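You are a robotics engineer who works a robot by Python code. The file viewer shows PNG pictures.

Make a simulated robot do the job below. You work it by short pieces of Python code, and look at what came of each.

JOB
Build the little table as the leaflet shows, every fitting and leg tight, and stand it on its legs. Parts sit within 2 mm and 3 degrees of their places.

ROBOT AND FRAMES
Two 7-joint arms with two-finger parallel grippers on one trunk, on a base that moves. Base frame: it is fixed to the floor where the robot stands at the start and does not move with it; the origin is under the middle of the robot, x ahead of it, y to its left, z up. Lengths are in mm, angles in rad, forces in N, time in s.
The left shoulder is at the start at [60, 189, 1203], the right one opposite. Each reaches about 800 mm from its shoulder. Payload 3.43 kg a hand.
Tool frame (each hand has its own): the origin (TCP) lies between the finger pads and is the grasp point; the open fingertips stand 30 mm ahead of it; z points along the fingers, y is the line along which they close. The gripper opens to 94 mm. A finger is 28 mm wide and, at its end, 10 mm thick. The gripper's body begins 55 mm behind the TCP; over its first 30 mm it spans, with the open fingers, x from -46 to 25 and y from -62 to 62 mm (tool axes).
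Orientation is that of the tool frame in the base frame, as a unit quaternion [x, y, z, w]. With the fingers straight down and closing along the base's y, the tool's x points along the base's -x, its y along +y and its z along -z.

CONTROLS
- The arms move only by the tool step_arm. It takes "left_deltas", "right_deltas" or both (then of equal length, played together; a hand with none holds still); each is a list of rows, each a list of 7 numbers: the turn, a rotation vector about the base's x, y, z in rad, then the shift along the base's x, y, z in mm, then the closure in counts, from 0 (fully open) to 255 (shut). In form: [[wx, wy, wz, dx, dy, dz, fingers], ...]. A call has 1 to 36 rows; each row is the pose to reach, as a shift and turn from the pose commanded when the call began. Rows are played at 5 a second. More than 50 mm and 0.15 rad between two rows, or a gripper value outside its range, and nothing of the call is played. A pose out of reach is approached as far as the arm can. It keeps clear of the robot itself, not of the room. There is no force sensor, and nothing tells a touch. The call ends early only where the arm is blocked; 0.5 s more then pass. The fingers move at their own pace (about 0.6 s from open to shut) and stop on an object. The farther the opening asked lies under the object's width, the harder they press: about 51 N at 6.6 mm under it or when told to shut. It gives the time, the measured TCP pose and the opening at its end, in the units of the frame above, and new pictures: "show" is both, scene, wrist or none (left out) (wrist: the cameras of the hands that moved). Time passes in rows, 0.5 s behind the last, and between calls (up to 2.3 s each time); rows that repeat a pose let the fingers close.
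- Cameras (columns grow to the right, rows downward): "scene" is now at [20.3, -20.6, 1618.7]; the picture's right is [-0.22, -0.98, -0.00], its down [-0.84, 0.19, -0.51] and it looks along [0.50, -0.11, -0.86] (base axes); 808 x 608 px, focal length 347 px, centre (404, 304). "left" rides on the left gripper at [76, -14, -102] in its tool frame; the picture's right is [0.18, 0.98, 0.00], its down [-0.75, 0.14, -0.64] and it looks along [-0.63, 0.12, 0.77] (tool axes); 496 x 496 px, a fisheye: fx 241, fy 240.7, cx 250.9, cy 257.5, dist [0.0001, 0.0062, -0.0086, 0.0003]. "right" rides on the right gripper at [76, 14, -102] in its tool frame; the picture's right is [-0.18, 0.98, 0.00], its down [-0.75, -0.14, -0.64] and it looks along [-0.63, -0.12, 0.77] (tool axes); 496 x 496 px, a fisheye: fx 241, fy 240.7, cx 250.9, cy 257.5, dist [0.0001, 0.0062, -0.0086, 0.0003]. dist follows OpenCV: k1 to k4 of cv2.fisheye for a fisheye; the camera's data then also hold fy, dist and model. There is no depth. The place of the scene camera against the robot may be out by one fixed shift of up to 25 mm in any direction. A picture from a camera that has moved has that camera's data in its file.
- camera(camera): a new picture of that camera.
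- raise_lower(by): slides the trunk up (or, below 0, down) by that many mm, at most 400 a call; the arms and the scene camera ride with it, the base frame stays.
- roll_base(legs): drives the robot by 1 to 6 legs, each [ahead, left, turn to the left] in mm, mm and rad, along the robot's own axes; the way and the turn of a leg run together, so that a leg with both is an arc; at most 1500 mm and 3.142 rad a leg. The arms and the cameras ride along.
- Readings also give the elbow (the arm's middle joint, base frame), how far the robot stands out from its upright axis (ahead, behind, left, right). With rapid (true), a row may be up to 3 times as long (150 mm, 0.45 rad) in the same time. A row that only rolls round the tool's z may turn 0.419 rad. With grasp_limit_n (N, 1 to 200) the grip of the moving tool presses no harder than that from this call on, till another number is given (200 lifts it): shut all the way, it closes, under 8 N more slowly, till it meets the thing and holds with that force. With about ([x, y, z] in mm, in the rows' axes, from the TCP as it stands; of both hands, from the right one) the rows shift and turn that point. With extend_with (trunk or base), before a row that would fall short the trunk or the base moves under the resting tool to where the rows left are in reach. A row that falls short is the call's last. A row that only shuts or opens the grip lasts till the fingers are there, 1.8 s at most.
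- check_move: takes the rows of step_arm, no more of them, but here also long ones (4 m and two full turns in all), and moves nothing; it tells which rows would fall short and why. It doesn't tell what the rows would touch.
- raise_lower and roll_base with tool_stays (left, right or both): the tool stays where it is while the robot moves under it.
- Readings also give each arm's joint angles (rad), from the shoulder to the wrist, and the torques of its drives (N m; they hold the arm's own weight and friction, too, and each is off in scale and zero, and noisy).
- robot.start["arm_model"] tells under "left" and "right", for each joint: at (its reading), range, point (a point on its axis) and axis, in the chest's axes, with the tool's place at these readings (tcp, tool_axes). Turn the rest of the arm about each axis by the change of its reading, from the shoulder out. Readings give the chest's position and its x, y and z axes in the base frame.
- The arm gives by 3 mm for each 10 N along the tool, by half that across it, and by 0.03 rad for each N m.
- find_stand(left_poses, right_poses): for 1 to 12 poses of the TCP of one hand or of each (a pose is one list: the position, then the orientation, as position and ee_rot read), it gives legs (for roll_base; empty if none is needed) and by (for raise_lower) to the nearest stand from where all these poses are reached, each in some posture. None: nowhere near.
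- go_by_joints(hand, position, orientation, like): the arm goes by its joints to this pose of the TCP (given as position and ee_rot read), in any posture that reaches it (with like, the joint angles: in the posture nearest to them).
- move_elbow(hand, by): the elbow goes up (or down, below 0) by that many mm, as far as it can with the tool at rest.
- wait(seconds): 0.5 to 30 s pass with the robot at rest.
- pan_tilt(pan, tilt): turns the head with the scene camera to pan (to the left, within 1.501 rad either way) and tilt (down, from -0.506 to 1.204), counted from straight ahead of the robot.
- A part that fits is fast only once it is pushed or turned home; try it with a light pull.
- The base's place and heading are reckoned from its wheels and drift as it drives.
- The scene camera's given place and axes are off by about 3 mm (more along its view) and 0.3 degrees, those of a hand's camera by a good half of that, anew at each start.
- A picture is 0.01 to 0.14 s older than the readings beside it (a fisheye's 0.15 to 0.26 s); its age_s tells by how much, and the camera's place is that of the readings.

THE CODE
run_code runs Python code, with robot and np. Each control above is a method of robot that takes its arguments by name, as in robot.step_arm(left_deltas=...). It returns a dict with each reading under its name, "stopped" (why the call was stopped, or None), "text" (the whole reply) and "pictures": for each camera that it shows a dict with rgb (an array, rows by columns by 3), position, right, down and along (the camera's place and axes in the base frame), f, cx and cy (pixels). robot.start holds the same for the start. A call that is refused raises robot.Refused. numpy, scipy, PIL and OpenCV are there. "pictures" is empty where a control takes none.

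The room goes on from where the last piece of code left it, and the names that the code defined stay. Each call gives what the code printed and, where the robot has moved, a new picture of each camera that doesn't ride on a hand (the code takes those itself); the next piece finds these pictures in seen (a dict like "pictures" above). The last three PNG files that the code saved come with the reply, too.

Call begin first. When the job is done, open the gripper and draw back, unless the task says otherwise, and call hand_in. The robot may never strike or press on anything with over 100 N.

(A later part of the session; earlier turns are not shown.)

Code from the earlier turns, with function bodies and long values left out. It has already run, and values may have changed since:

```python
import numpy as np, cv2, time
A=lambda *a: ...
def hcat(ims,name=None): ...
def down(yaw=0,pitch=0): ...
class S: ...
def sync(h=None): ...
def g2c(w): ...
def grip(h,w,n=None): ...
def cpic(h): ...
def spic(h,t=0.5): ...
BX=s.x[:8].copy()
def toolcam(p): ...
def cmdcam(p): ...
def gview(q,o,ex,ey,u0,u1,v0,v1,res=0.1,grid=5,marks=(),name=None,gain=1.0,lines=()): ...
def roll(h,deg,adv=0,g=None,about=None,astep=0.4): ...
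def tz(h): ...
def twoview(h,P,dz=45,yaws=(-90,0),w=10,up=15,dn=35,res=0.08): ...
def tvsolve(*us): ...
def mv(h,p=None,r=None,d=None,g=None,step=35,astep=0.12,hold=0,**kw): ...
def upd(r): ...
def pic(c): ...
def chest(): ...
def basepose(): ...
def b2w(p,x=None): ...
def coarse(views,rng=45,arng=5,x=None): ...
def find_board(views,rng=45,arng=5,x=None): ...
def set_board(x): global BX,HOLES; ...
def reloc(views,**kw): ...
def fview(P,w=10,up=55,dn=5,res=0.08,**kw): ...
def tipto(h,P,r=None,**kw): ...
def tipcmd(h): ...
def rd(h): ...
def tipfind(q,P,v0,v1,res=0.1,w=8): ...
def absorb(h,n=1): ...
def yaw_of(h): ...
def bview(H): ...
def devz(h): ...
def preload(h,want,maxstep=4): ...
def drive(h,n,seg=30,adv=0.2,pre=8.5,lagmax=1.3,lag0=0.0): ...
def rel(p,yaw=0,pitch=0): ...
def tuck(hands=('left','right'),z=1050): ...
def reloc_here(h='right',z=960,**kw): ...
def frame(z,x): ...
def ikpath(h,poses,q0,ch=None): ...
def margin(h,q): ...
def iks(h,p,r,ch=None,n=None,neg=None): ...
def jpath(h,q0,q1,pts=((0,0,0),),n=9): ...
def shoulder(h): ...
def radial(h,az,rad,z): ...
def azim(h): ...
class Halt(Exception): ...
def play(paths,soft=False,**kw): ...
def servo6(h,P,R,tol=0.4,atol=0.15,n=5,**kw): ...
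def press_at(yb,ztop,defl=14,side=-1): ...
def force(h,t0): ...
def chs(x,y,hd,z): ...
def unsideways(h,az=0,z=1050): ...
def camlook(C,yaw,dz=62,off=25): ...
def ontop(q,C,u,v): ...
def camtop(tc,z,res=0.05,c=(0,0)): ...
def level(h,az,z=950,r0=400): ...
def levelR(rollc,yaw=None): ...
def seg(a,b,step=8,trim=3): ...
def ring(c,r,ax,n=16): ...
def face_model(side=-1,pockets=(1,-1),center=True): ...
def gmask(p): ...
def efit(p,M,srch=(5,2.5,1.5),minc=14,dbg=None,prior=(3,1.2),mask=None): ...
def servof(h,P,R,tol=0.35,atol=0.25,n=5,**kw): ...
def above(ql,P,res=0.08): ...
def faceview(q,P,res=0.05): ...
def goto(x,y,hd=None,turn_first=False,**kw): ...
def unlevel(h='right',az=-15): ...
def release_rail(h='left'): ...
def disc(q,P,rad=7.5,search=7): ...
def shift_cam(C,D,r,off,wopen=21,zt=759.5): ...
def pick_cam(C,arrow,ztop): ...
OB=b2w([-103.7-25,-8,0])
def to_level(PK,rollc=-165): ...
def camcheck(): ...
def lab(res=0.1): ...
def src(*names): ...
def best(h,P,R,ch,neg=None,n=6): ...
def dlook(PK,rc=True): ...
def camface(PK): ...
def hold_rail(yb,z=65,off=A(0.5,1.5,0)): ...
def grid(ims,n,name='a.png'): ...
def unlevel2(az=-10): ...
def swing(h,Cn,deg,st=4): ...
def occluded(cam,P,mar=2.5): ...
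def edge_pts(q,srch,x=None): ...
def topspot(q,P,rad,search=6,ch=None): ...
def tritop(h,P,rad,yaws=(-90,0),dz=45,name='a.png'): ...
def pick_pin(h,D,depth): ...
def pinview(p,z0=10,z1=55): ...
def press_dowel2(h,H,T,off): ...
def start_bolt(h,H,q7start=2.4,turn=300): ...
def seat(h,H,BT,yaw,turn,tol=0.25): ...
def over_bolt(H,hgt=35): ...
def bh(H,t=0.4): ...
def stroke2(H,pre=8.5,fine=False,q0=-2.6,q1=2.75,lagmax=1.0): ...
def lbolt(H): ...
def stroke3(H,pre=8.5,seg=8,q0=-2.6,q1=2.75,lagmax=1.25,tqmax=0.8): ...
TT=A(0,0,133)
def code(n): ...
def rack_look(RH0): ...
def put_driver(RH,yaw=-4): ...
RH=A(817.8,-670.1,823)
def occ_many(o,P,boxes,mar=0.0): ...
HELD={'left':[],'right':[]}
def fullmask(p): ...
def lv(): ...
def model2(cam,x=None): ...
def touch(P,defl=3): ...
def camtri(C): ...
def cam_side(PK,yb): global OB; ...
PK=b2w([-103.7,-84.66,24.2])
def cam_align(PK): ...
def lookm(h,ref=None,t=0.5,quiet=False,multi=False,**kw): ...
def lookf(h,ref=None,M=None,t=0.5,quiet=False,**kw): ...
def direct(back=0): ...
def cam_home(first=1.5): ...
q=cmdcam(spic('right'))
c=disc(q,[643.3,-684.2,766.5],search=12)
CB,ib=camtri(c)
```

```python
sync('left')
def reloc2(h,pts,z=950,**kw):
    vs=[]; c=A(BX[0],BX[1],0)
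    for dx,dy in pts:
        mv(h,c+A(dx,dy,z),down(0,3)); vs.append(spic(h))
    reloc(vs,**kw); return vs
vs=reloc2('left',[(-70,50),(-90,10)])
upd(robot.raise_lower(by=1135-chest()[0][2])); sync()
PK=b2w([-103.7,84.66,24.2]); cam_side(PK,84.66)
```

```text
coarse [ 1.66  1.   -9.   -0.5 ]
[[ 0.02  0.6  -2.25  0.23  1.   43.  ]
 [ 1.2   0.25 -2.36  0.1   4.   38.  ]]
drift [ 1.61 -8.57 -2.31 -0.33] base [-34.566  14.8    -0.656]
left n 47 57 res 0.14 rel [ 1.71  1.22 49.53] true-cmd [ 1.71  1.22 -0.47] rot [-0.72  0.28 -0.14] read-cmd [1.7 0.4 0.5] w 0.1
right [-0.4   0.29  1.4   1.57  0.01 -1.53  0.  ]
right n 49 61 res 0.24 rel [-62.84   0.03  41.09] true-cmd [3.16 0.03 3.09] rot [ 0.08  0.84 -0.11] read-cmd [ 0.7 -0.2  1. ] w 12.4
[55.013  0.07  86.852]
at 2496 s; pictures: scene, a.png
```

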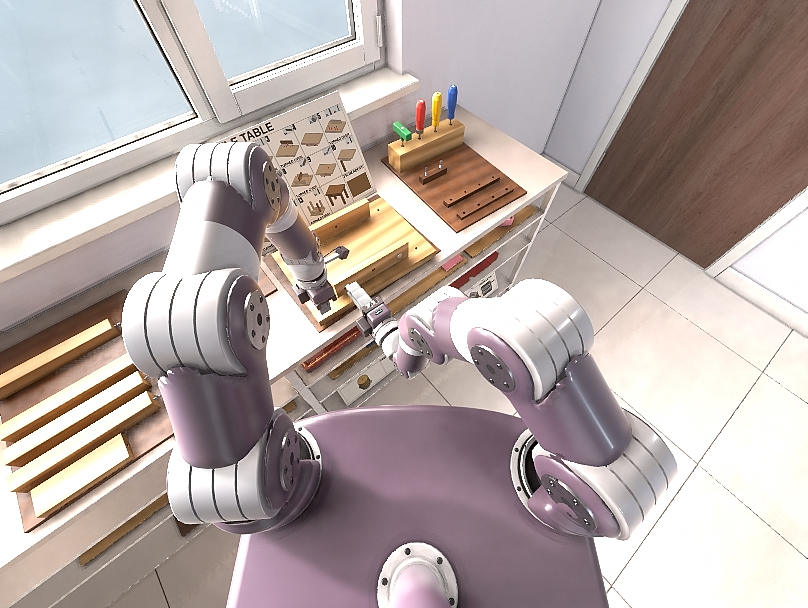

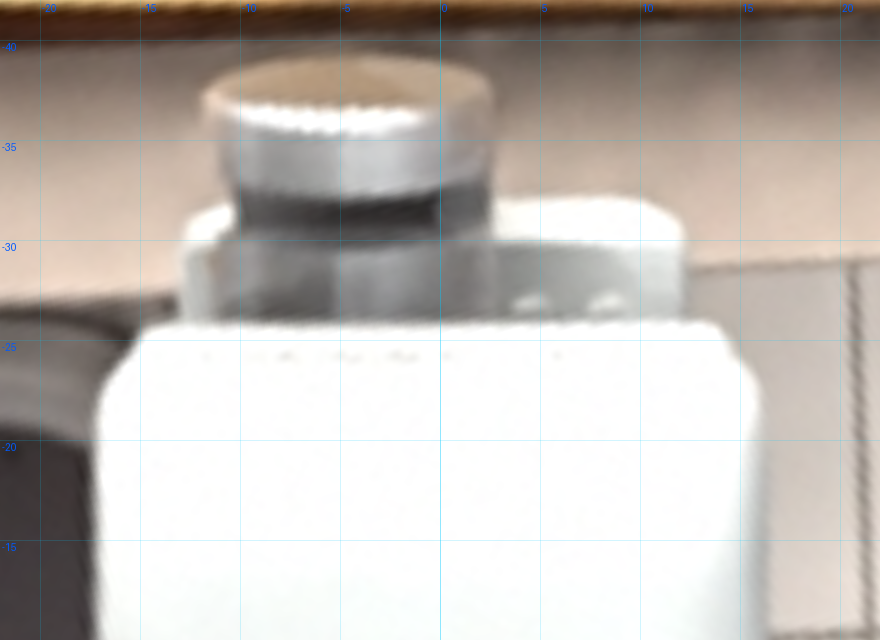

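```python
mv('right',d=[12,0,0],step=6); ims=[]
for i in range(2):
    upd(robot.wait(seconds=1.5)); Tl,Rl,ql=lookm('left',OB,t=0,quiet=True); p=cpic('right'); Tr=S.cp['right']+A(3.16,0,3.09)
    ims+=[gview(ql,Tr,S.cr['right'].apply([1,0,0]),-S.cr['right'].apply([0,0,1]),-22,22,-42,-15,0.06),camtop(toolcam(p),23.3,0.06)]; print(S.w)
grid(ims,2)
```

```text
{'left': 0.1, 'right': 12.4}
{'left': 0.1, 'right': 12.4}
at 2499 s; pictures: scene, a.png
```

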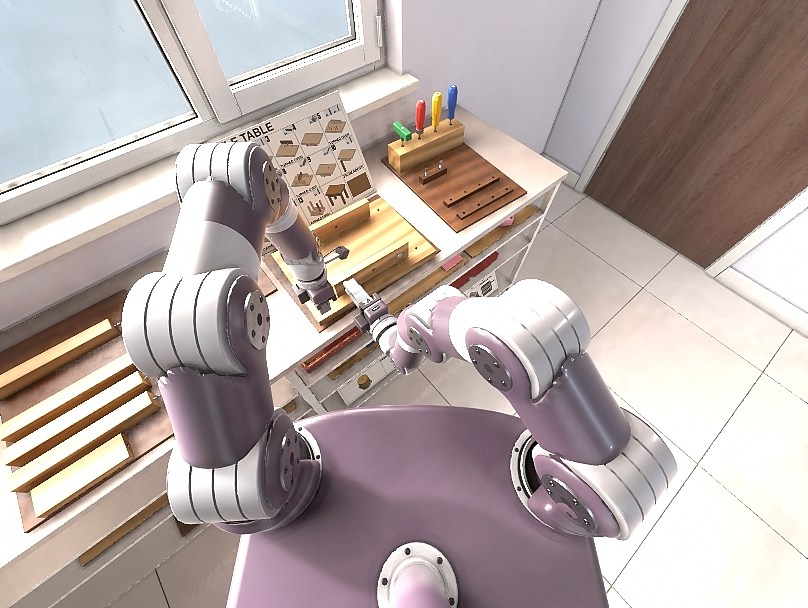

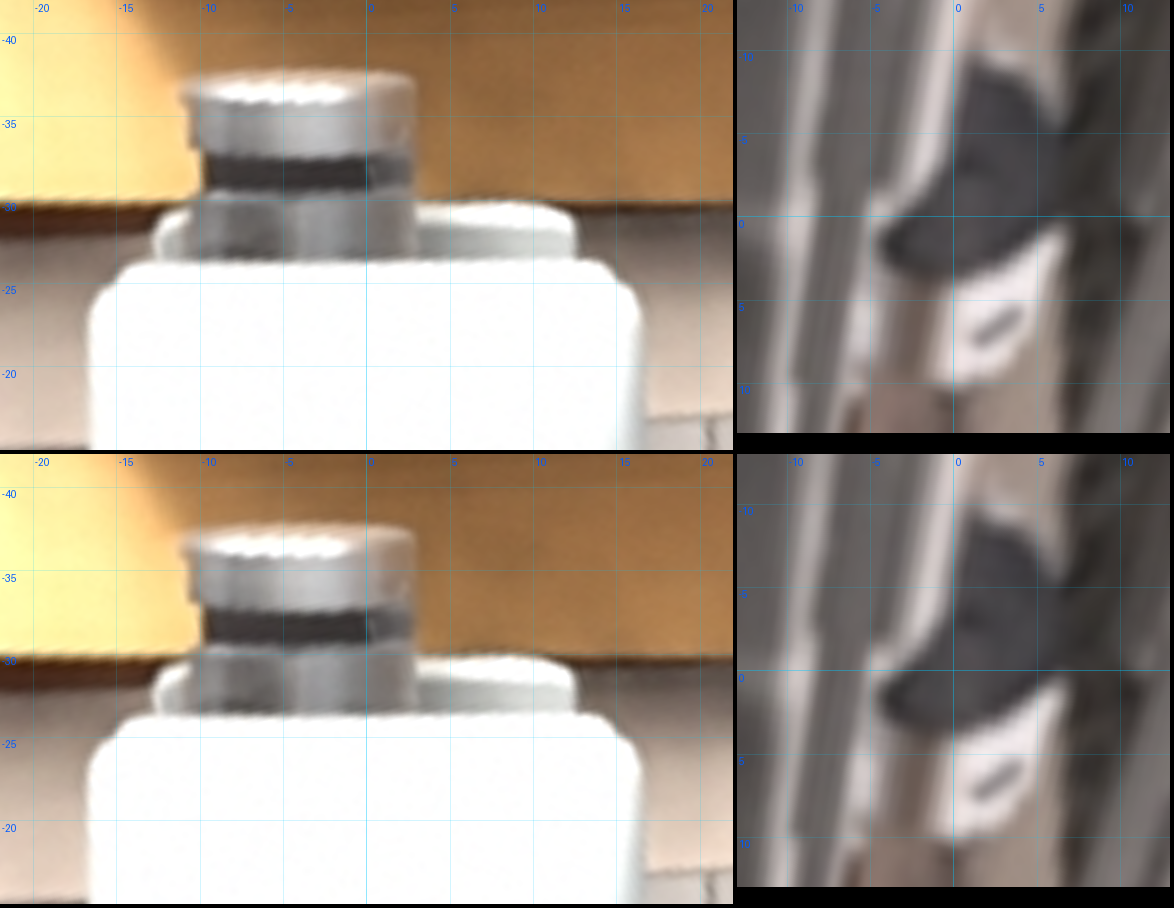

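```python
CC=A(-3.8,0,36.0); RI=levelR(-165)
mv('right',d=[-10,0,0],step=6); roll('right',-75,astep=0.2); mv('right',PK-RI.apply(CC)+A(-29,0,0)-A(3,0,2.5),RI,step=10); e=direct()
```

```text
right n 95 130 res 0.30 rel [-63.75  -0.21   3.66] true-cmd [4.25 0.62 2.49] rot [ 0.05  0.28 -0.05] read-cmd [0.7 1.4 0.4] w 12.4
cam front [-27.76   0.59  -0.18]
at 2504 s; pictures: scene, a.png
```

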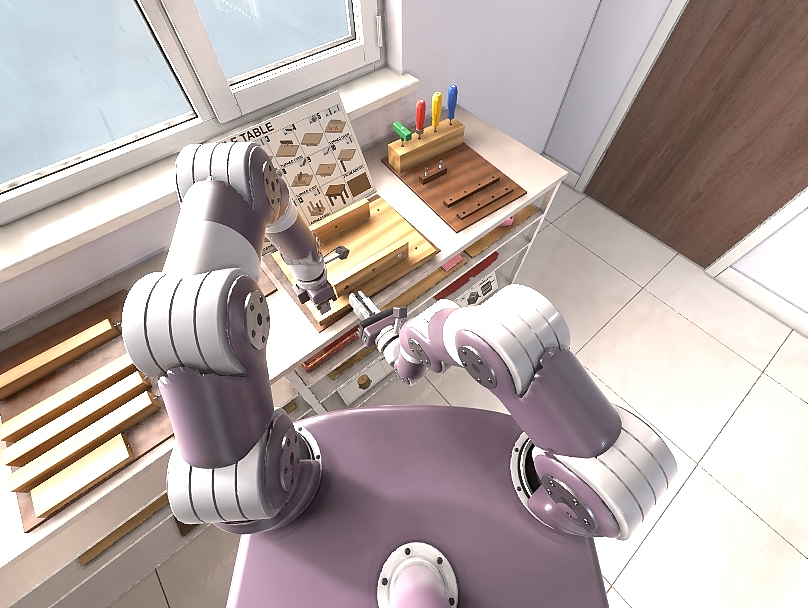

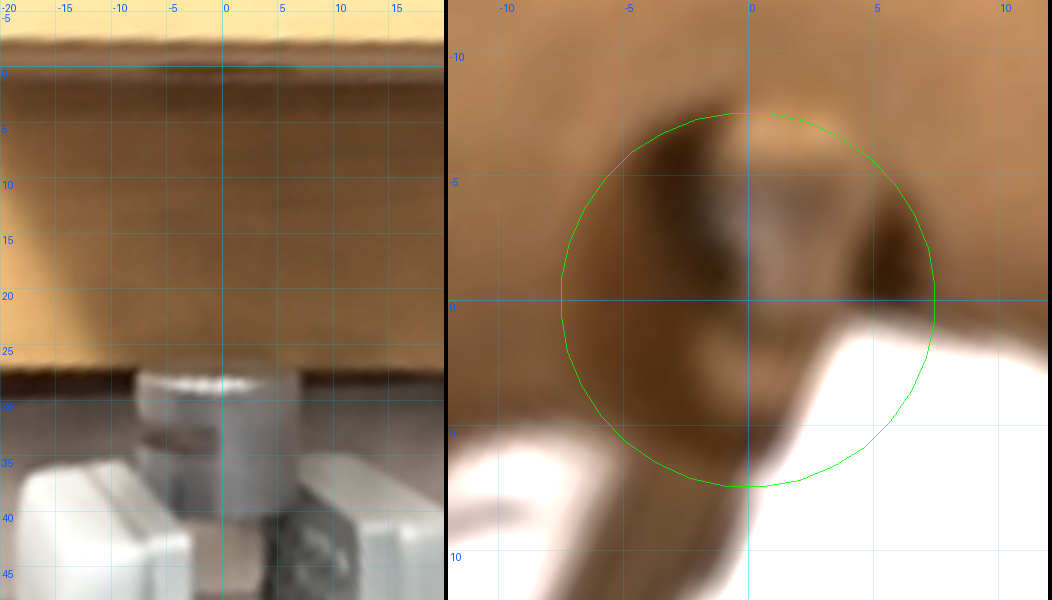

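```python
mv('right',d=[25,-0.2,0.6],step=6); im1=lab(0.08)
mv('right',d=[5.5,0,0],step=2); im2=lab(0.08); ims=[im1,im2]
if devz('right')<1.8: mv('right',d=[5.5,0,0],step=2); ims.append(lab(0.08))
hcat(ims,'a.png')
```

```text
dev(tool) [ 0.1 -0.8  1. ] tq7 0.09 lag 0.2 q7 -2.88 [ 1.7  0.5 49.3]
dev(tool) [-0.3 -0.5  1.3] tq7 0.04 lag 0.2 q7 -2.88 [ 1.5  0.5 49.3]
dev(tool) [-0.1 -2.   0.1] tq7 0.09 lag 0.2 q7 -2.88 [ 1.4  0.4 49.5]
at 2509 s; pictures: scene, a.png
```

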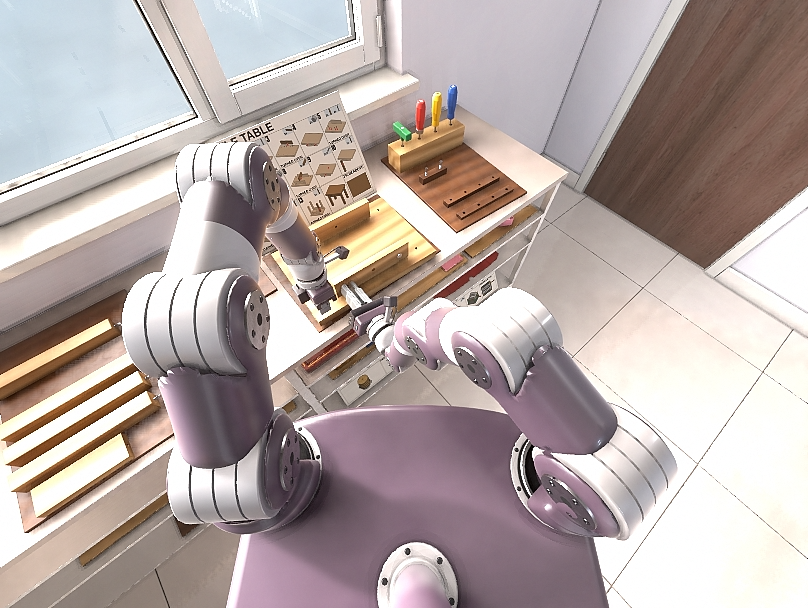

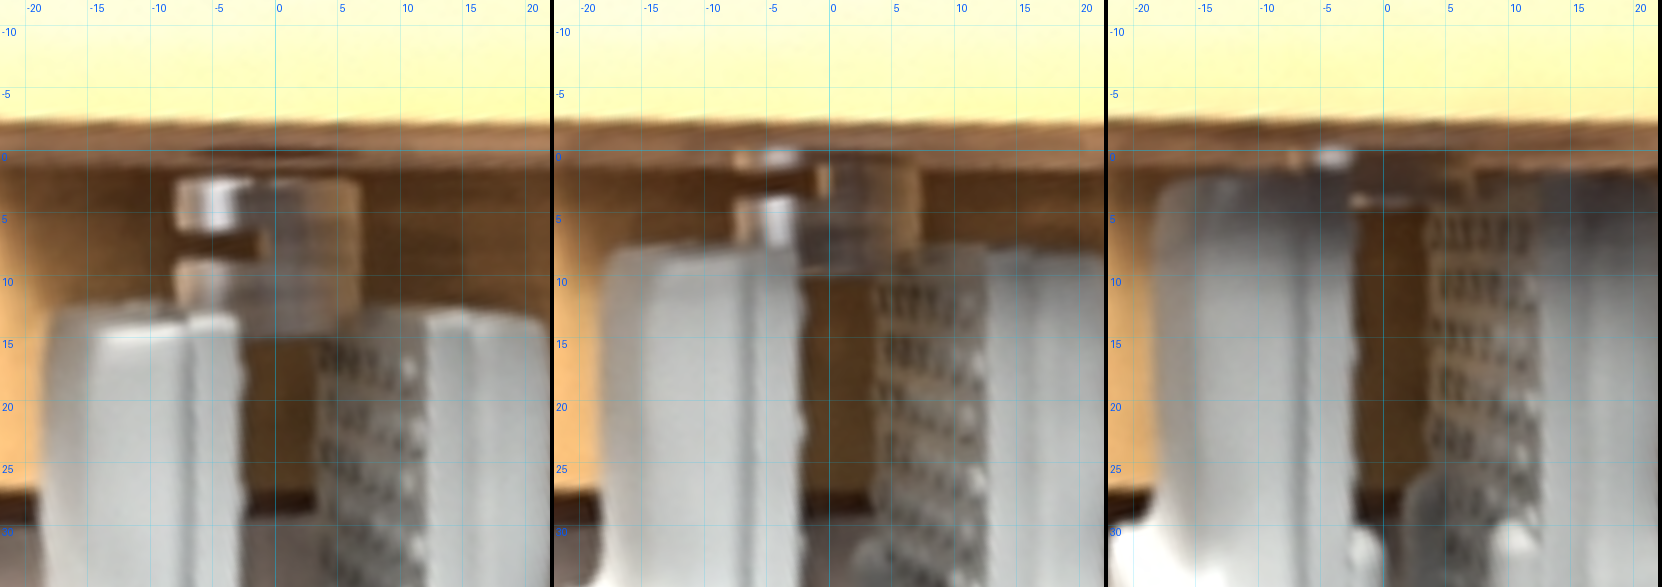

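```python
mv('right',d=[1.5,0,0],step=2)
grip('right',24,200); mv('right',d=[-12,0,-3.5],step=6); grip('right',0); mv('right',d=[11,0,0],step=2); mv('right',d=[1.8,0,0],step=2); im2=lab(0.1)
mv('right',d=[-32,0,0],step=8); grip('right',40); im3=lab(0.1); T,R,q=lookm('right',PK,t=0,multi=True)
hcat([im2,im3,faceview(q,PK+A(-1,0,0),0.06)],'a.png')
```

```text
dev(tool) [ 1.7 -0.9 -0.8] tq7 0.05 lag -0.2 q7 -2.89 [ 1.3  0.1 50.7]
dev(tool) [ 0.4 -1.4  0.3] tq7 0.02 lag 0.1 q7 -2.88 [ 1.8  1.5 49.9]
right n 101 154 res 0.31 rel [-57.23  -1.32  -0.45] true-cmd [ 4.47 -0.29  1.28] rot [-0.24 -0.71 -0.04] read-cmd [0.4 1.3 0.8] w 39.9
at 2516 s; pictures: scene, a.png
```

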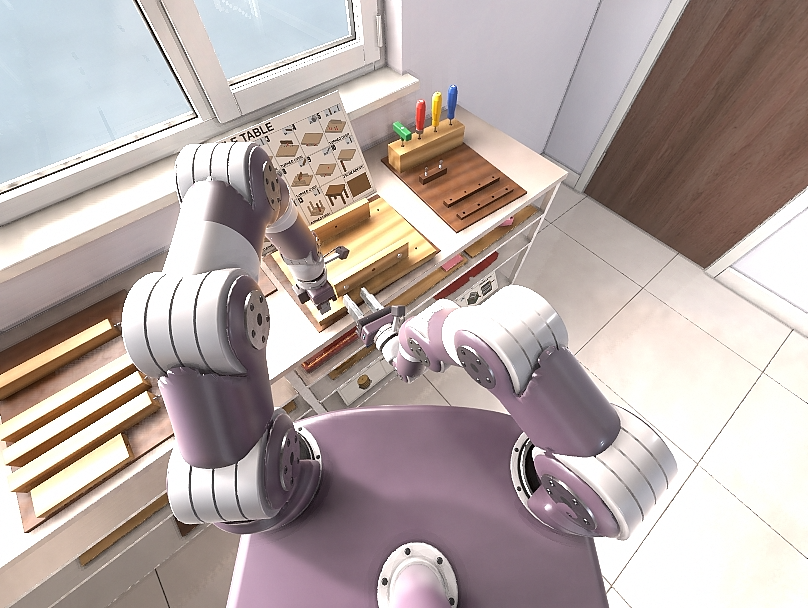

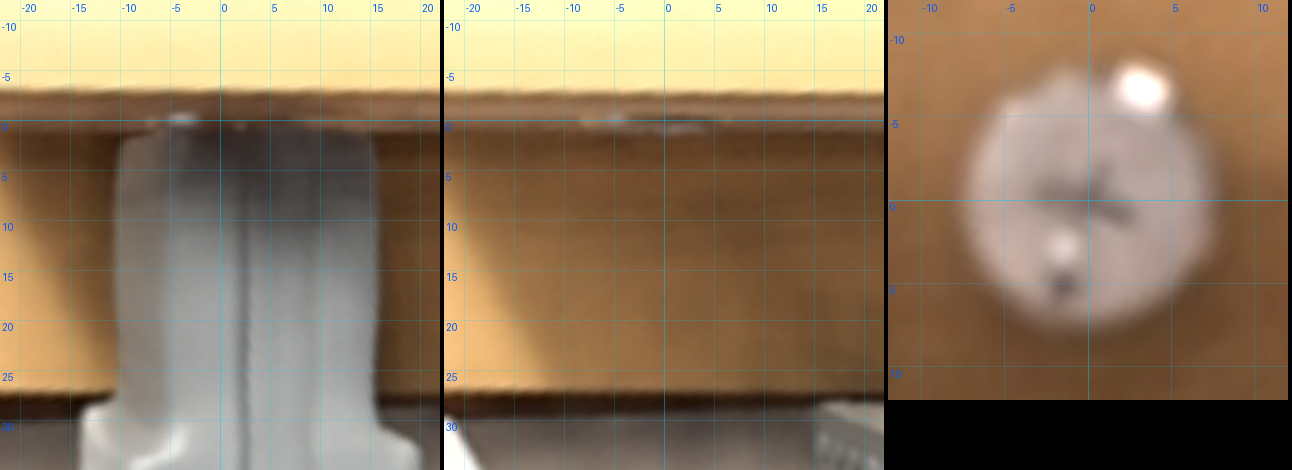

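```python
mv('left',d=[0,0,130],step=25); unlevel('right'); grip('right',52); upd(robot.raise_lower(by=1240-chest()[0][2])); sync(); tuck(); LO={'left':np.zeros(3),'right':np.zeros(3)}
goto(70,-565,70); goto(124,-565,70)
vs=reloc_here('right',980)
mv('right',[700,-560,1020],down(0,0))
RHt=A(RH[0],RH[1],949)
twoview('right',RHt,dz=50,yaws=(0,82),w=26,up=15,dn=60,res=0.15)
hcat([gview(v,RHt,[0,-1,0],[-1,0,0],-25,25,-25,25,0.1) for v in S.tv[2]],'b.png'); print(S.q['right'])
```

```text
right [-0.4   0.35  0.42  1.96 -0.    0.42  0.01]
base [  70.987 -562.737    1.325] chest [-75.3, -546.9, 1237.9]
base [ 122.809 -565.621    1.219] chest [-23.9, -559.6, 1236.6]
coarse [  1.44  10.   -12.    -1.75]
[[-2.21  0.72  3.5   0.09  3.   56.  ]
 [-1.45  0.12  4.01  0.    3.   51.  ]]
drift [  8.17 -11.58   3.75  -1.7 ] base [ 123.881 -567.559    1.25 ]
[ 1.44   0.935  0.192  1.211 -0.002  0.805 -1.625]
at 2558 s; pictures: scene, a.png, b.png
```

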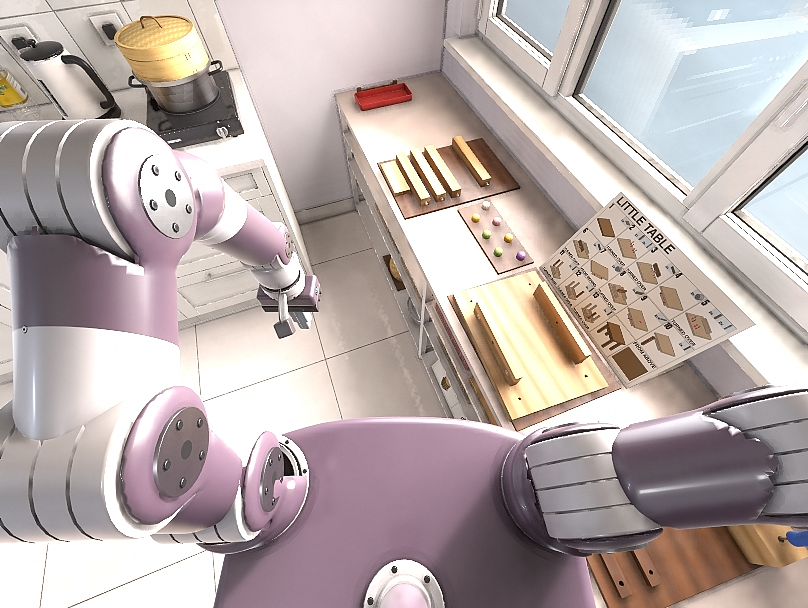

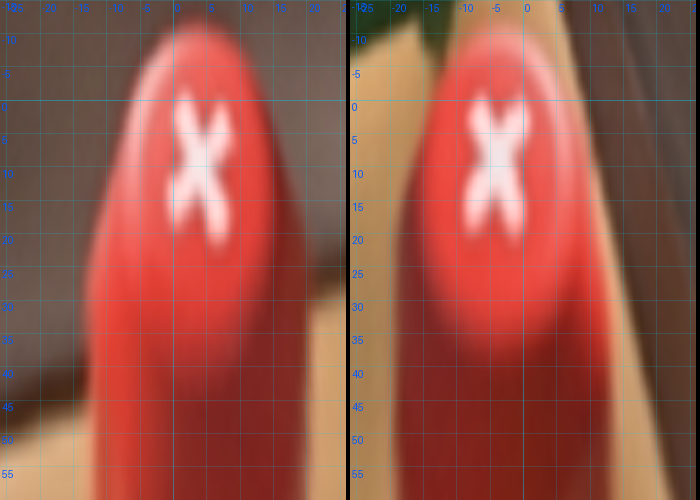

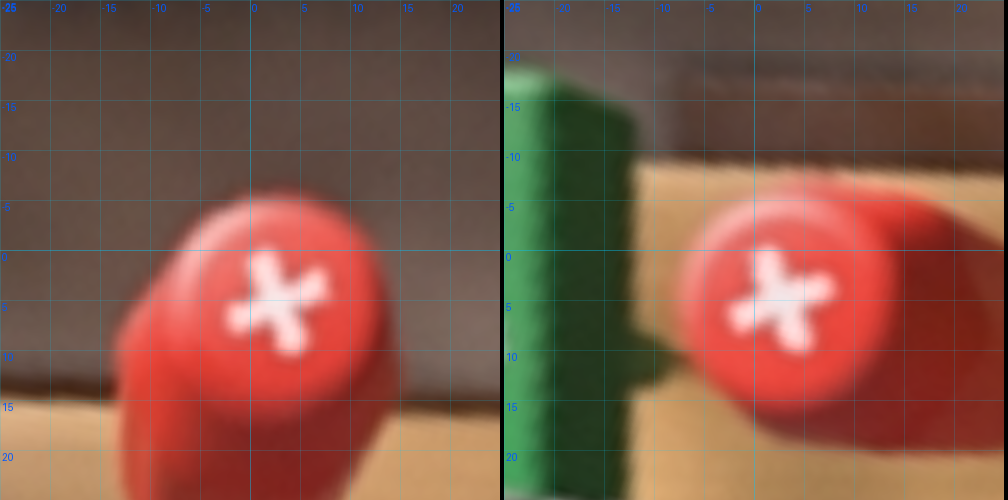

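```python
C=tvsolve(3.5,-3.6); print(C); RH=A(C[0],C[1],823)
mv('right',A(C[0],C[1],985)); mv('right',A(C[0],C[1],915),step=15); mv('right',A(C[0],C[1],898),step=5); print(rd('right'))
w=grip('right',0,200); print(w,rd('right'))
mv('right',d=[0,0,30],step=8); mv('right',d=[0,0,105],step=20); print(rd('right'),S.w)
mv('right',[700,-600,1040]); roll('right',82,astep=0.3); tuck()
goto(70,-565,70); goto(-70,-110,-60)
upd(robot.raise_lower(by=1165-chest()[0][2])); sync()
vs=reloc2('left',[(-70,50),(-90,10)],960); upd(robot.raise_lower(by=1135-chest()[0][2])); sync(); print(S.cp)
```

```text
[ 813.023 -672.643  949.   ]
dev(tool) [ 0.5 -0.6  1.5] tq7 0.07 lag -0.0 q7 -1.63
27.0 dev(tool) [-1.1 -1.1  2.6] tq7 0.06 lag -0.0 q7 -1.63
dev(tool) [-0.9 -0.6  2.4] tq7 0.13 lag 0.0 q7 -1.63 {'left': 0.1, 'right': 26.9}
base [  70.476 -565.901    1.221] chest [-75.0, -544.6, 1242.4]
base [ -68.284 -120.559   -1.216] chest [-115.3, -80.5, 1241.4]
coarse [1.26 2.   1.   0.5 ]
[[ 1.47 -0.38 -3.22 -0.16  2.   41.  ]
 [ 2.56 -0.44 -3.82 -0.05  4.   34.  ]]
drift [ 4.02  0.59 -3.52  0.39] base [ -71.309 -116.66    -1.133]
{'left': array([ 482.187, -237.689,  926.589]), 'right': array([ -96.01 , -524.89 ,  941.089])}
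at 2590 s; pictures: scene
```

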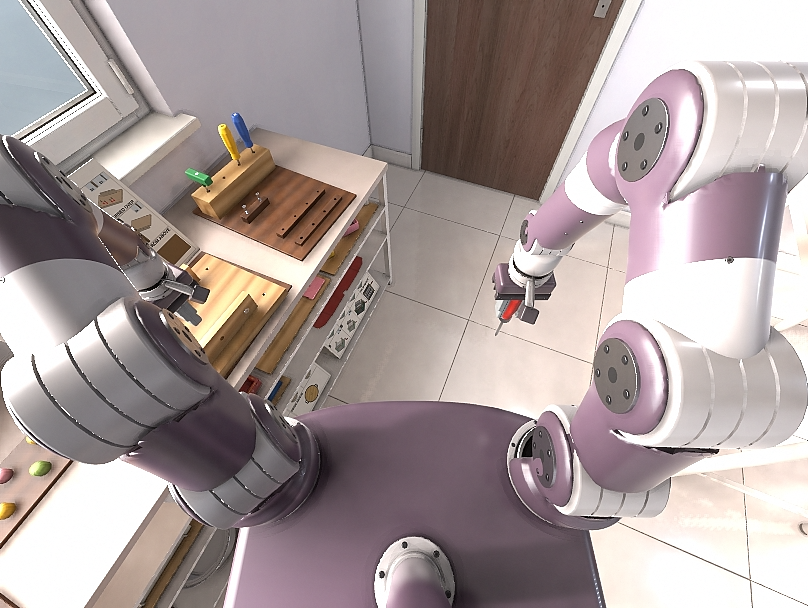

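```python
def dlook(PK,multi=True):
    Tl,Rl,ql=lookm('left',quiet=True); im=gview(ql,PK,[0,-1,0],[-1,0,0],-12,12,-8,30,0.06)
    T,R,q=lookm('right',t=0,quiet=True,multi=multi); print('tip',(T+R.apply(TT)-PK).round(2),'n',q['n'],rd('right'),'left',(Tl-S.cp['left']).round(1),S.w)
    return hcat([im,faceview(q,PK+A(-1,0,0),0.05)])
def camface(PK):
    T,R,q=lookm('right',t=0.5,quiet=True); return faceview(q,PK+A(-1,0,0),0.07)
def hold_rail(yb,z=65):
    G=b2w([-94.56,yb,z]); r=down(-90+BX[3],0)
    if S.w['left']<30: grip('left',45,200)
    if S.cp['left'][2]<G[2]+30: mv('left',[S.cp['left'][0],S.cp['left'][1],G[2]+45],step=15)
    mv('left',G+A(0,0,50),r,astep=0.14); T,R,q=lookm('left',G,multi=True); off=T-S.cp['left']; mv('left',G+A(0,0,8)-off,step=12)
    T,R,q=lookm('left',G); mv('left',d=G-T,step=6); print('w',grip('left',0,200)); return lookm('left',G,multi=True)
hold_rail(-105)
mv('right',radial('right',-45,380,950),down(-45,0)); level('right',-10,950,380)
PK=b2w([-103.7,-84.66,24.2]); TT=A(0,0,139); HELD['right']=[([-15,-15,-50],[15,15,75]),([-3,-3,75],[3,3,140])]
tipto('right',PK+A(-70,0,60),levelR(0)); roll('right',-90,astep=0.3); tipto('right',PK+A(-22,0,0),levelR(-90),step=15); print(S.q['right'])
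dlook(PK).save('a.png')
```

```text
left n 96 125 res 0.22 rel [ 1.62 -2.19 50.84] true-cmd [ 1.62 -2.19  0.84] rot [-0.24  0.4  -0.2 ] read-cmd [ 0.7 -1.2 -0.2] w 44.9
left n 80 95 res 0.15 rel [-0.29  0.5   8.14] true-cmd [ 1.33 -1.68  0.98] rot [-0.16  0.4  -0.19] read-cmd [ 0.5 -0.5 -0.5] w 44.9
w 17.4
left n 59 71 res 0.18 rel [-0.18 -0.58 -0.07] true-cmd [ 1.15 -2.27  0.91] rot [-0.23  0.33 -0.09] read-cmd [-0.5 -1.7  0.6] w 17.4
right [-0.96  0.43  1.04  1.74  0.   -1.46 -0.  ]
[-0.878  1.258  0.906  0.852 -0.257 -1.449 -1.538]
tip [-19.31  -1.5   -0.76] n 80 dev(tool) [-0.5  1.3 -2.8] tq7 0.07 lag 0.2 q7 -1.54 left [ 1.1 -2.4  0.9] {'left': 17.4, 'right': 26.8}
at 2611 s; pictures: scene, a.png
```

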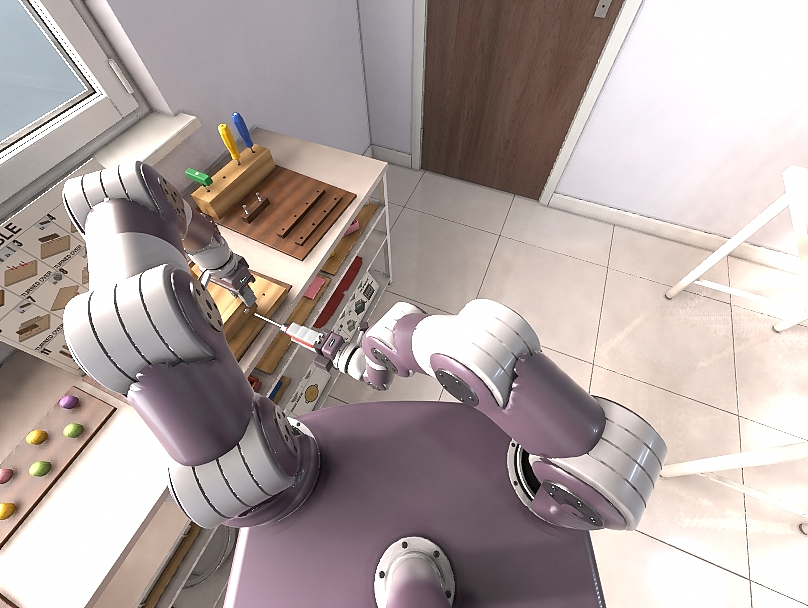

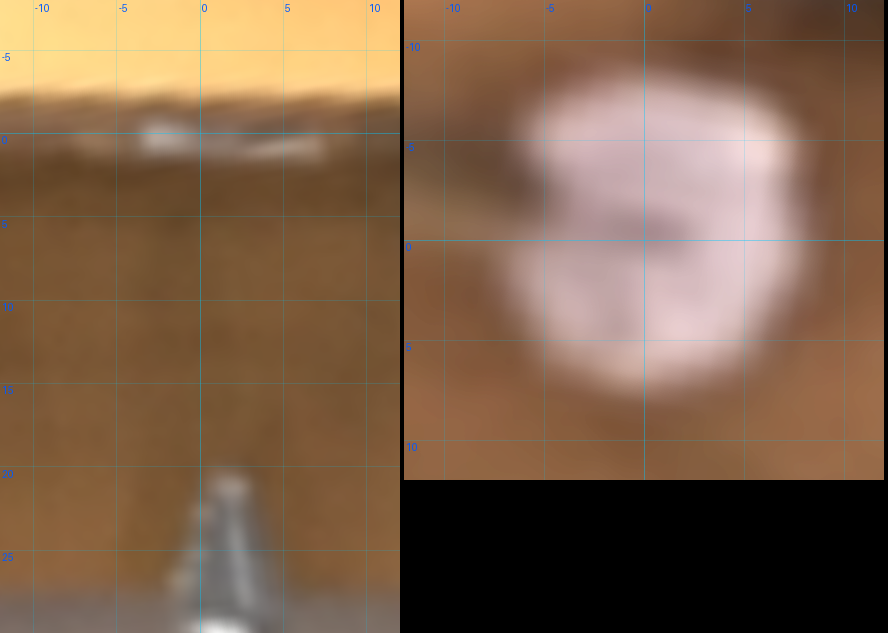

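```python
TT=A(0,0,138); mv('right',d=[17,1.4,-0.5],step=5); dlook(PK).save('a.png')
```

```text
tip [-3.36  0.18 -1.82] n 38 dev(tool) [ 1.   2.4 -2.1] tq7 0.04 lag 0.2 q7 -1.53 left [ 1.2 -2.4  1.1] {'left': 17.4, 'right': 26.8}
at 2613 s; pictures: scene, a.png
```

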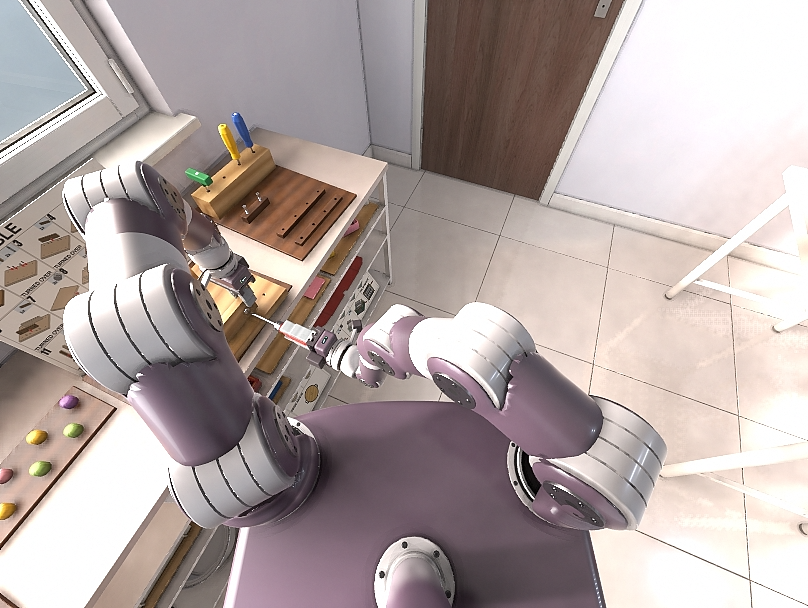

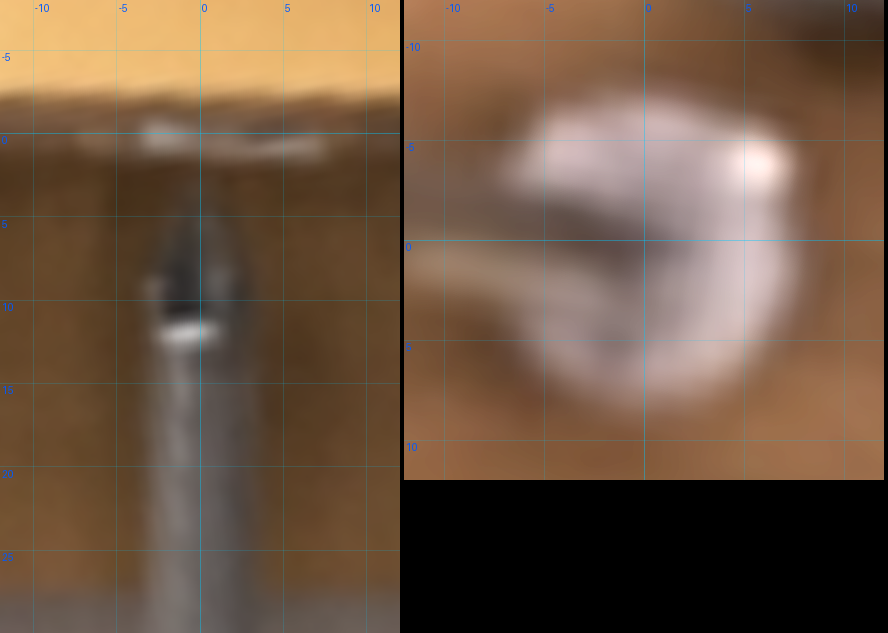

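```python
def turn_cam(PK,fwd=7):
    h='right'; roll(h,-45,astep=0.3); mv(h,d=[fwd,0,0],step=2); ims=[]; tot=0; log=[]
    for i in range(5):
        preload(h,9.5,2.5); roll(h,26,astep=0.14); tot+=26; log.append((tot,round(tz(h),1),round(S.tq[h][6],2),round(devz(h),1)))
        if i in(1,4): ims.append(camface(PK))
    hi=0
    while S.q[h][6]<2.85:
        sg=5 if tz(h)>-0.45 and S.tq[h][6]<0.25 else 1.6
        preload(h,10.5,2); roll(h,sg,astep=0.14); tot+=sg; log.append((round(tot),round(tz(h),1),round(S.tq[h][6],2)))
        if tz(h)<-1.15 or S.tq[h][6]>0.75: hi+=1
        if hi>=6 or (hi>0 and tz(h)>-0.4 and S.tq[h][6]<0.25): break
    print(log); roll(h,-6,astep=0.1); mv(h,d=[-14,0,0],step=3); mv(h,d=[-18,0,0],step=8)
    rl=np.degrees((levelR(0).inv()*S.cr[h]).as_rotvec()[2]); roll(h,150-rl,astep=0.35); hcat(ims+[dlook(PK)],'a.png')
mv('right',d=[0,0,0.6]); turn_cam(PK)
```

```text
[(26, 0.0, 0.06, 7.4), (52, 0.2, 0.04, 5.3), (78, -0.1, 0.11, 8.4), (104, -0.0, 0.12, 9.5), (130, 0.2, 0.03, 9.3), (135, 0.1, 0.09), (140, -0.1, 0.09), (145, 0.2, 0.11), (150, 0.0, 0.1), (155, -0.4, 0.14), (160, -0.2, 0.11), (165, 0.2, 0.1), (170, 0.0, 0.11), (175, 0.0, 0.16), (180, -0.1, 0.11), (185, -0.2, 0.15), (190, 0.0, 0.17), (195, 0.1, 0.07), (200, 0.2, 0.12), (205, 0.0, 0.14), (210, 0.3, 0.08), (215, -0.2, 0.28), (217, -0.7, 0.28), (218, -0.5, 0.42), (220, -0.8, 0.53), (221, -1.2, 0.62), (223, -1.1, 0.79), (225, -1.4, 0.76), (226, -1.3, 0.91), (228, -0.9, 0.69), (229, -1.2, 0.32), (231, -1.3, 0.47)]
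tip [-19.04  -2.01   0.25] n 130 dev(tool) [-0.8 -0.  -2.8] tq7 0.06 lag -0.3 q7 2.63 left [ 1.1 -2.3  1.1] {'left': 17.5, 'right': 26.7}
at 2648 s; pictures: scene, a.png
```

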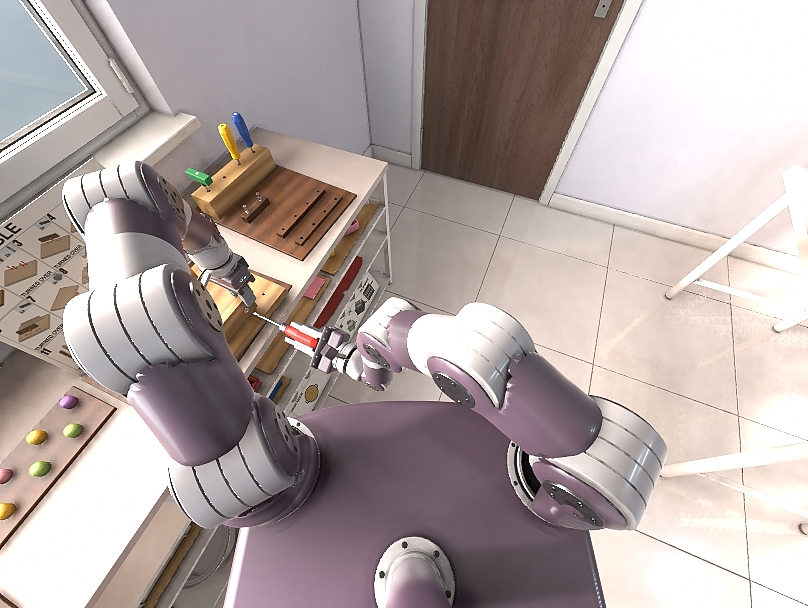

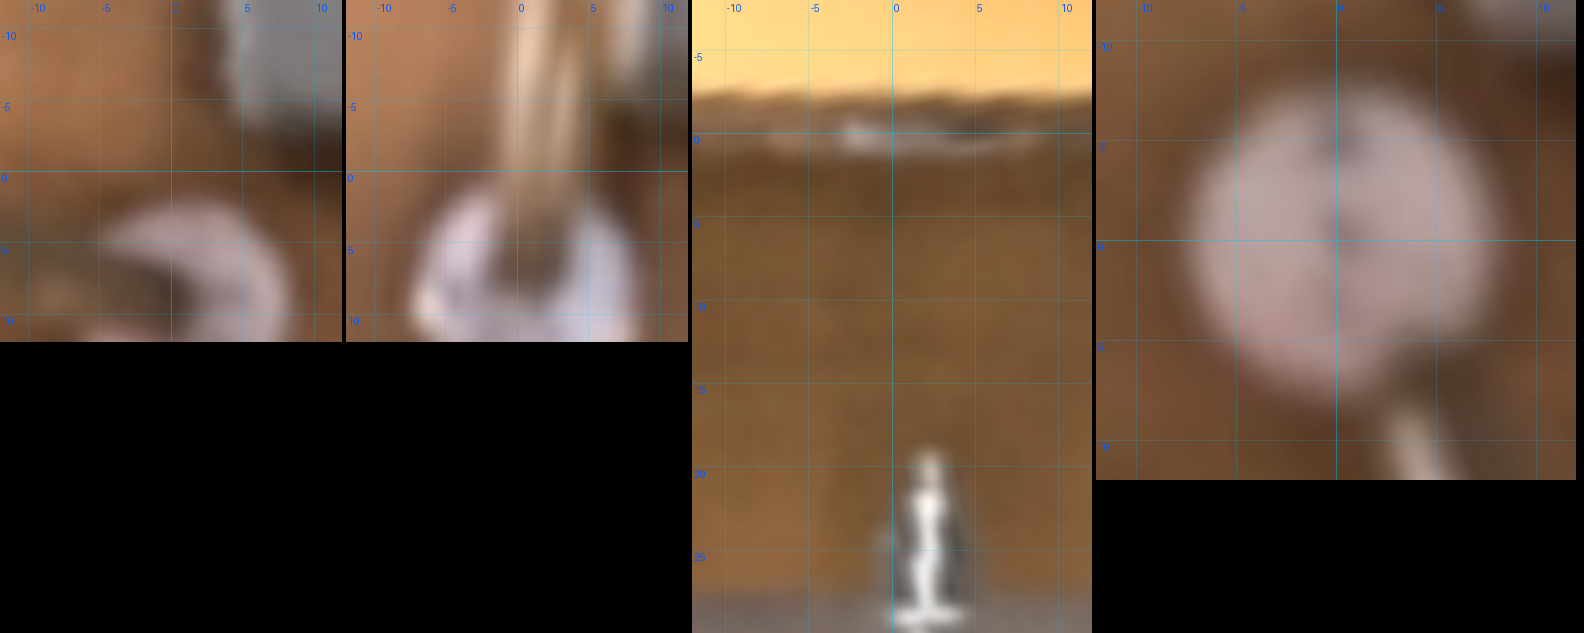

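```python
grip('left',45); mv('left',d=[0,0,70],step=15); mv('left',b2w([-94.56,-103,145]))
roll('right',-240,astep=0.35); mv('right',[295,-335,815],levelR(-90),step=20)
b=basepose(); goto(b[0],b[1]+165); LO={'left':np.zeros(3),'right':np.zeros(3)}
vs=[spic('left')]; mv('left',d=[20,-40,40]); vs.append(spic('left')); reloc(vs,rng=15,arng=2)
hold_rail(62); PK=b2w([-103.7,84.66,24.2])
tipto('right',PK+A(-22,0,0),levelR(-90),step=15); print(S.q['right'])
dlook(PK).save('a.png')
```

```text
base [-72.809  47.984  -1.141] chest [-65.1, 77.1, 1132.9]
coarse [ 1.04 -4.   -1.   -1.75]
[[ 3.53  0.3   1.15  1.52  2.   32.  ]
 [ 3.95 -0.83  1.15  1.56  2.   36.  ]]
drift [-0.26 -1.27  1.15 -0.21] base [-73.649  46.86   -1.137]
left n 99 119 res 0.15 rel [ 0.89  0.74 50.76] true-cmd [0.89 0.74 0.76] rot [-0.4   0.26 -0.19] read-cmd [ 0.8 -1.3 -1.4] w 44.3
left n 77 93 res 0.13 rel [-0.74 -0.22  8.91] true-cmd [0.15 0.52 1.67] rot [-0.37  0.25 -0.11] read-cmd [ 1.  -1.7 -0.6] w 44.3
w 17.3
left n 71 85 res 0.15 rel [ 0.01  0.12 -0.52] true-cmd [0.16 0.64 1.15] rot [-0.36  0.16 -0.04] read-cmd [-0.1 -1.6 -0.3] w 17.3
[-0.899  1.279  0.874  0.853 -0.236 -1.442 -1.541]
tip [-19.05  -1.07   0.34] n 54 dev(tool) [2.2 1.2 0.6] tq7 0.04 lag 0.1 q7 -1.54 left [0.1 0.6 1.2] {'left': 17.3, 'right': 26.7}
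at 2666 s; pictures: scene, a.png
```

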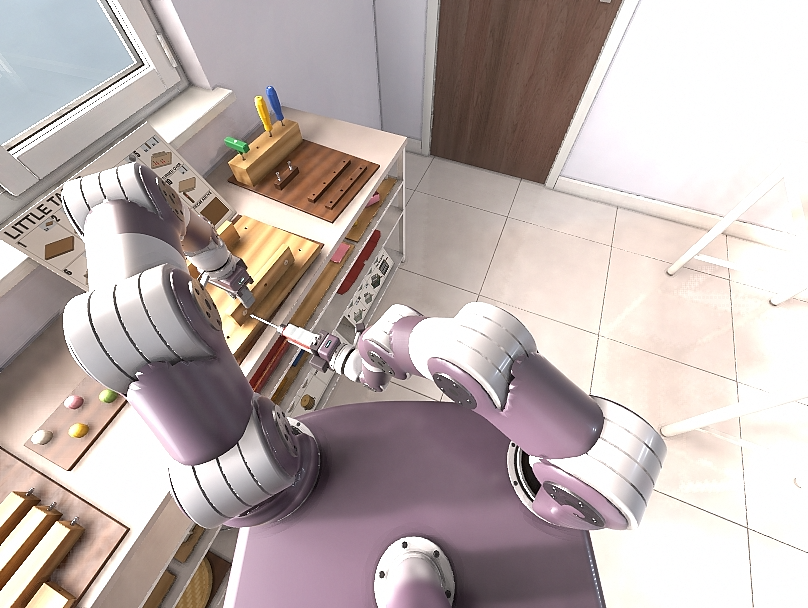

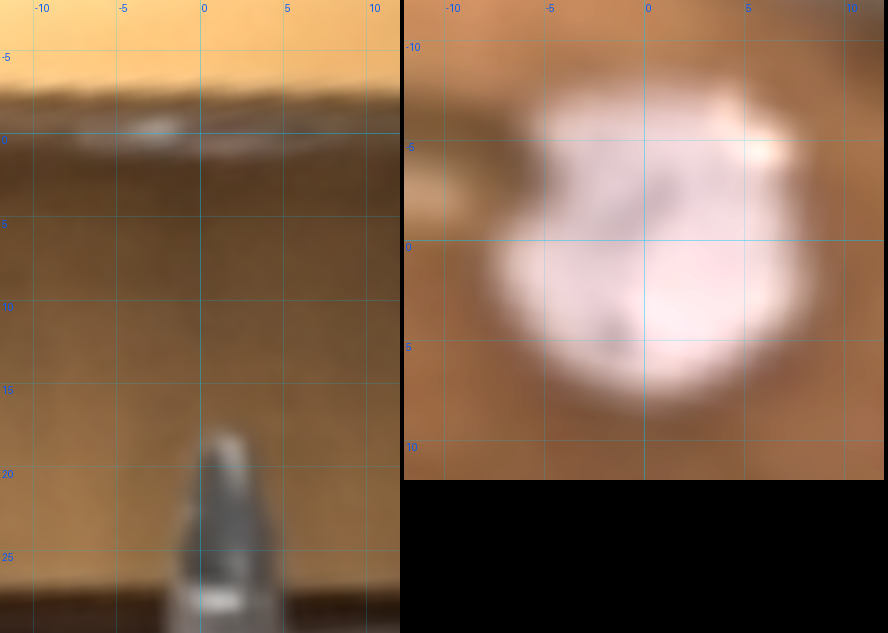

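```python
mv('right',d=[15,0.8,-1.5],step=5); dlook(PK).save('a.png')
```

```text
tip [-0.83  1.74 -7.98] n 13 dev(tool) [2.5 1.1 0.7] tq7 0.04 lag 0.1 q7 -1.53 left [0.1 0.6 1.3] {'left': 17.3, 'right': 26.7}
at 2667 s; pictures: scene, a.png
```

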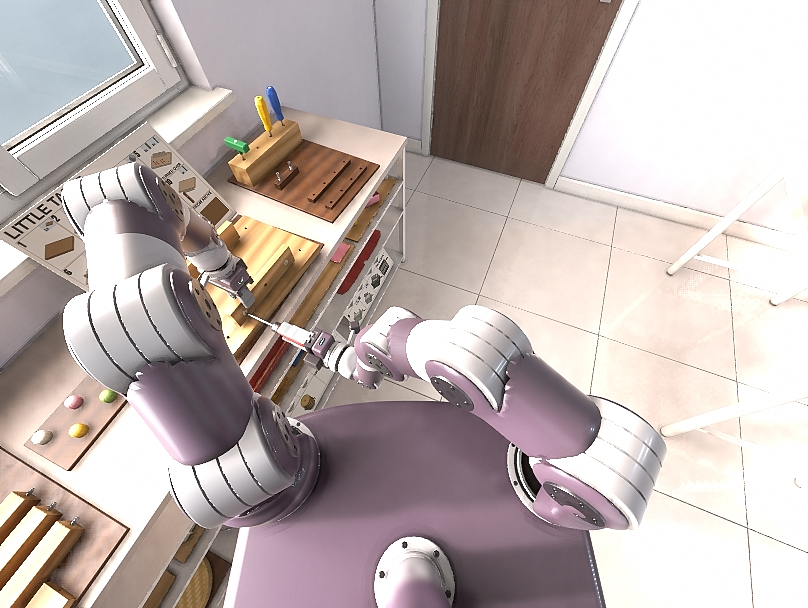

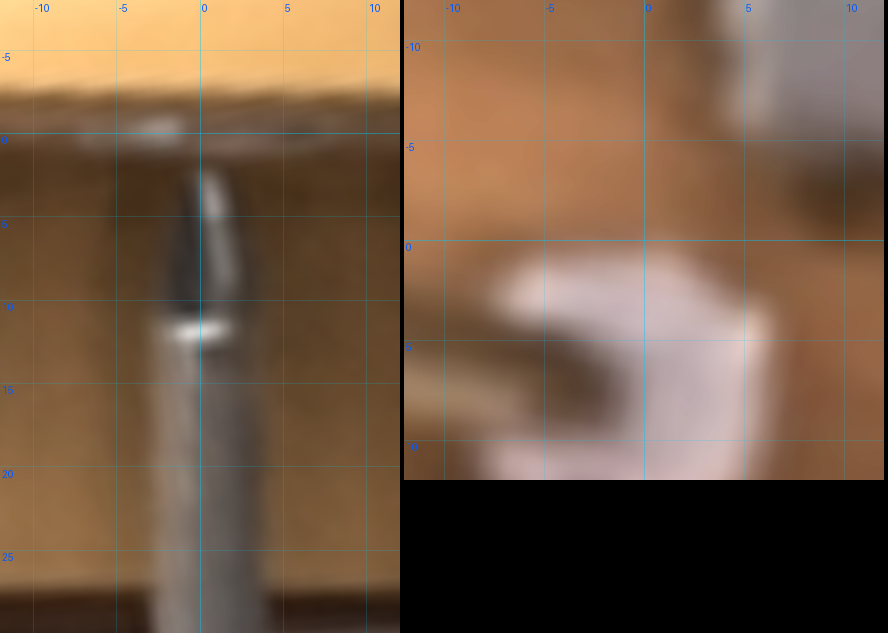

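```python
LO['right']=A(3,-1,0); turn_cam(PK)
```

```text
[(26, -0.0, 0.04, 3.4), (52, 0.3, 0.03, 3.9), (78, -0.1, 0.1, 6.1), (104, 0.2, 0.08, 6.3), (130, 0.1, 0.1, 9.2), (135, 0.2, 0.11), (140, -0.2, 0.13), (145, 0.2, 0.15), (150, -0.1, 0.12), (155, 0.3, 0.12), (160, 0.3, 0.12), (165, 0.1, 0.13), (170, 0.1, 0.1), (175, 0.1, 0.14), (180, 0.2, 0.12), (185, 0.2, 0.12), (190, 0.1, 0.1), (195, -0.0, 0.13), (200, -0.0, 0.12), (205, 0.3, 0.14), (210, 0.1, 0.12), (215, -0.3, 0.3), (217, -0.3, 0.26), (218, -0.6, 0.4), (220, -0.8, 0.57), (221, -0.8, 0.65), (223, -0.9, 0.79), (225, -1.2, 0.83), (226, -1.2, 0.94), (228, -1.7, 1.06), (229, -1.6, 0.74), (231, -1.8, 1.13)]
tip [-11.39   1.26   1.39] n 141 dev(tool) [-2.6  1.   0.7] tq7 0.01 lag -0.0 q7 2.64 left [0.1 0.5 2.7] {'left': 17.1, 'right': 26.9}
at 2704 s; pictures: scene, a.png
```

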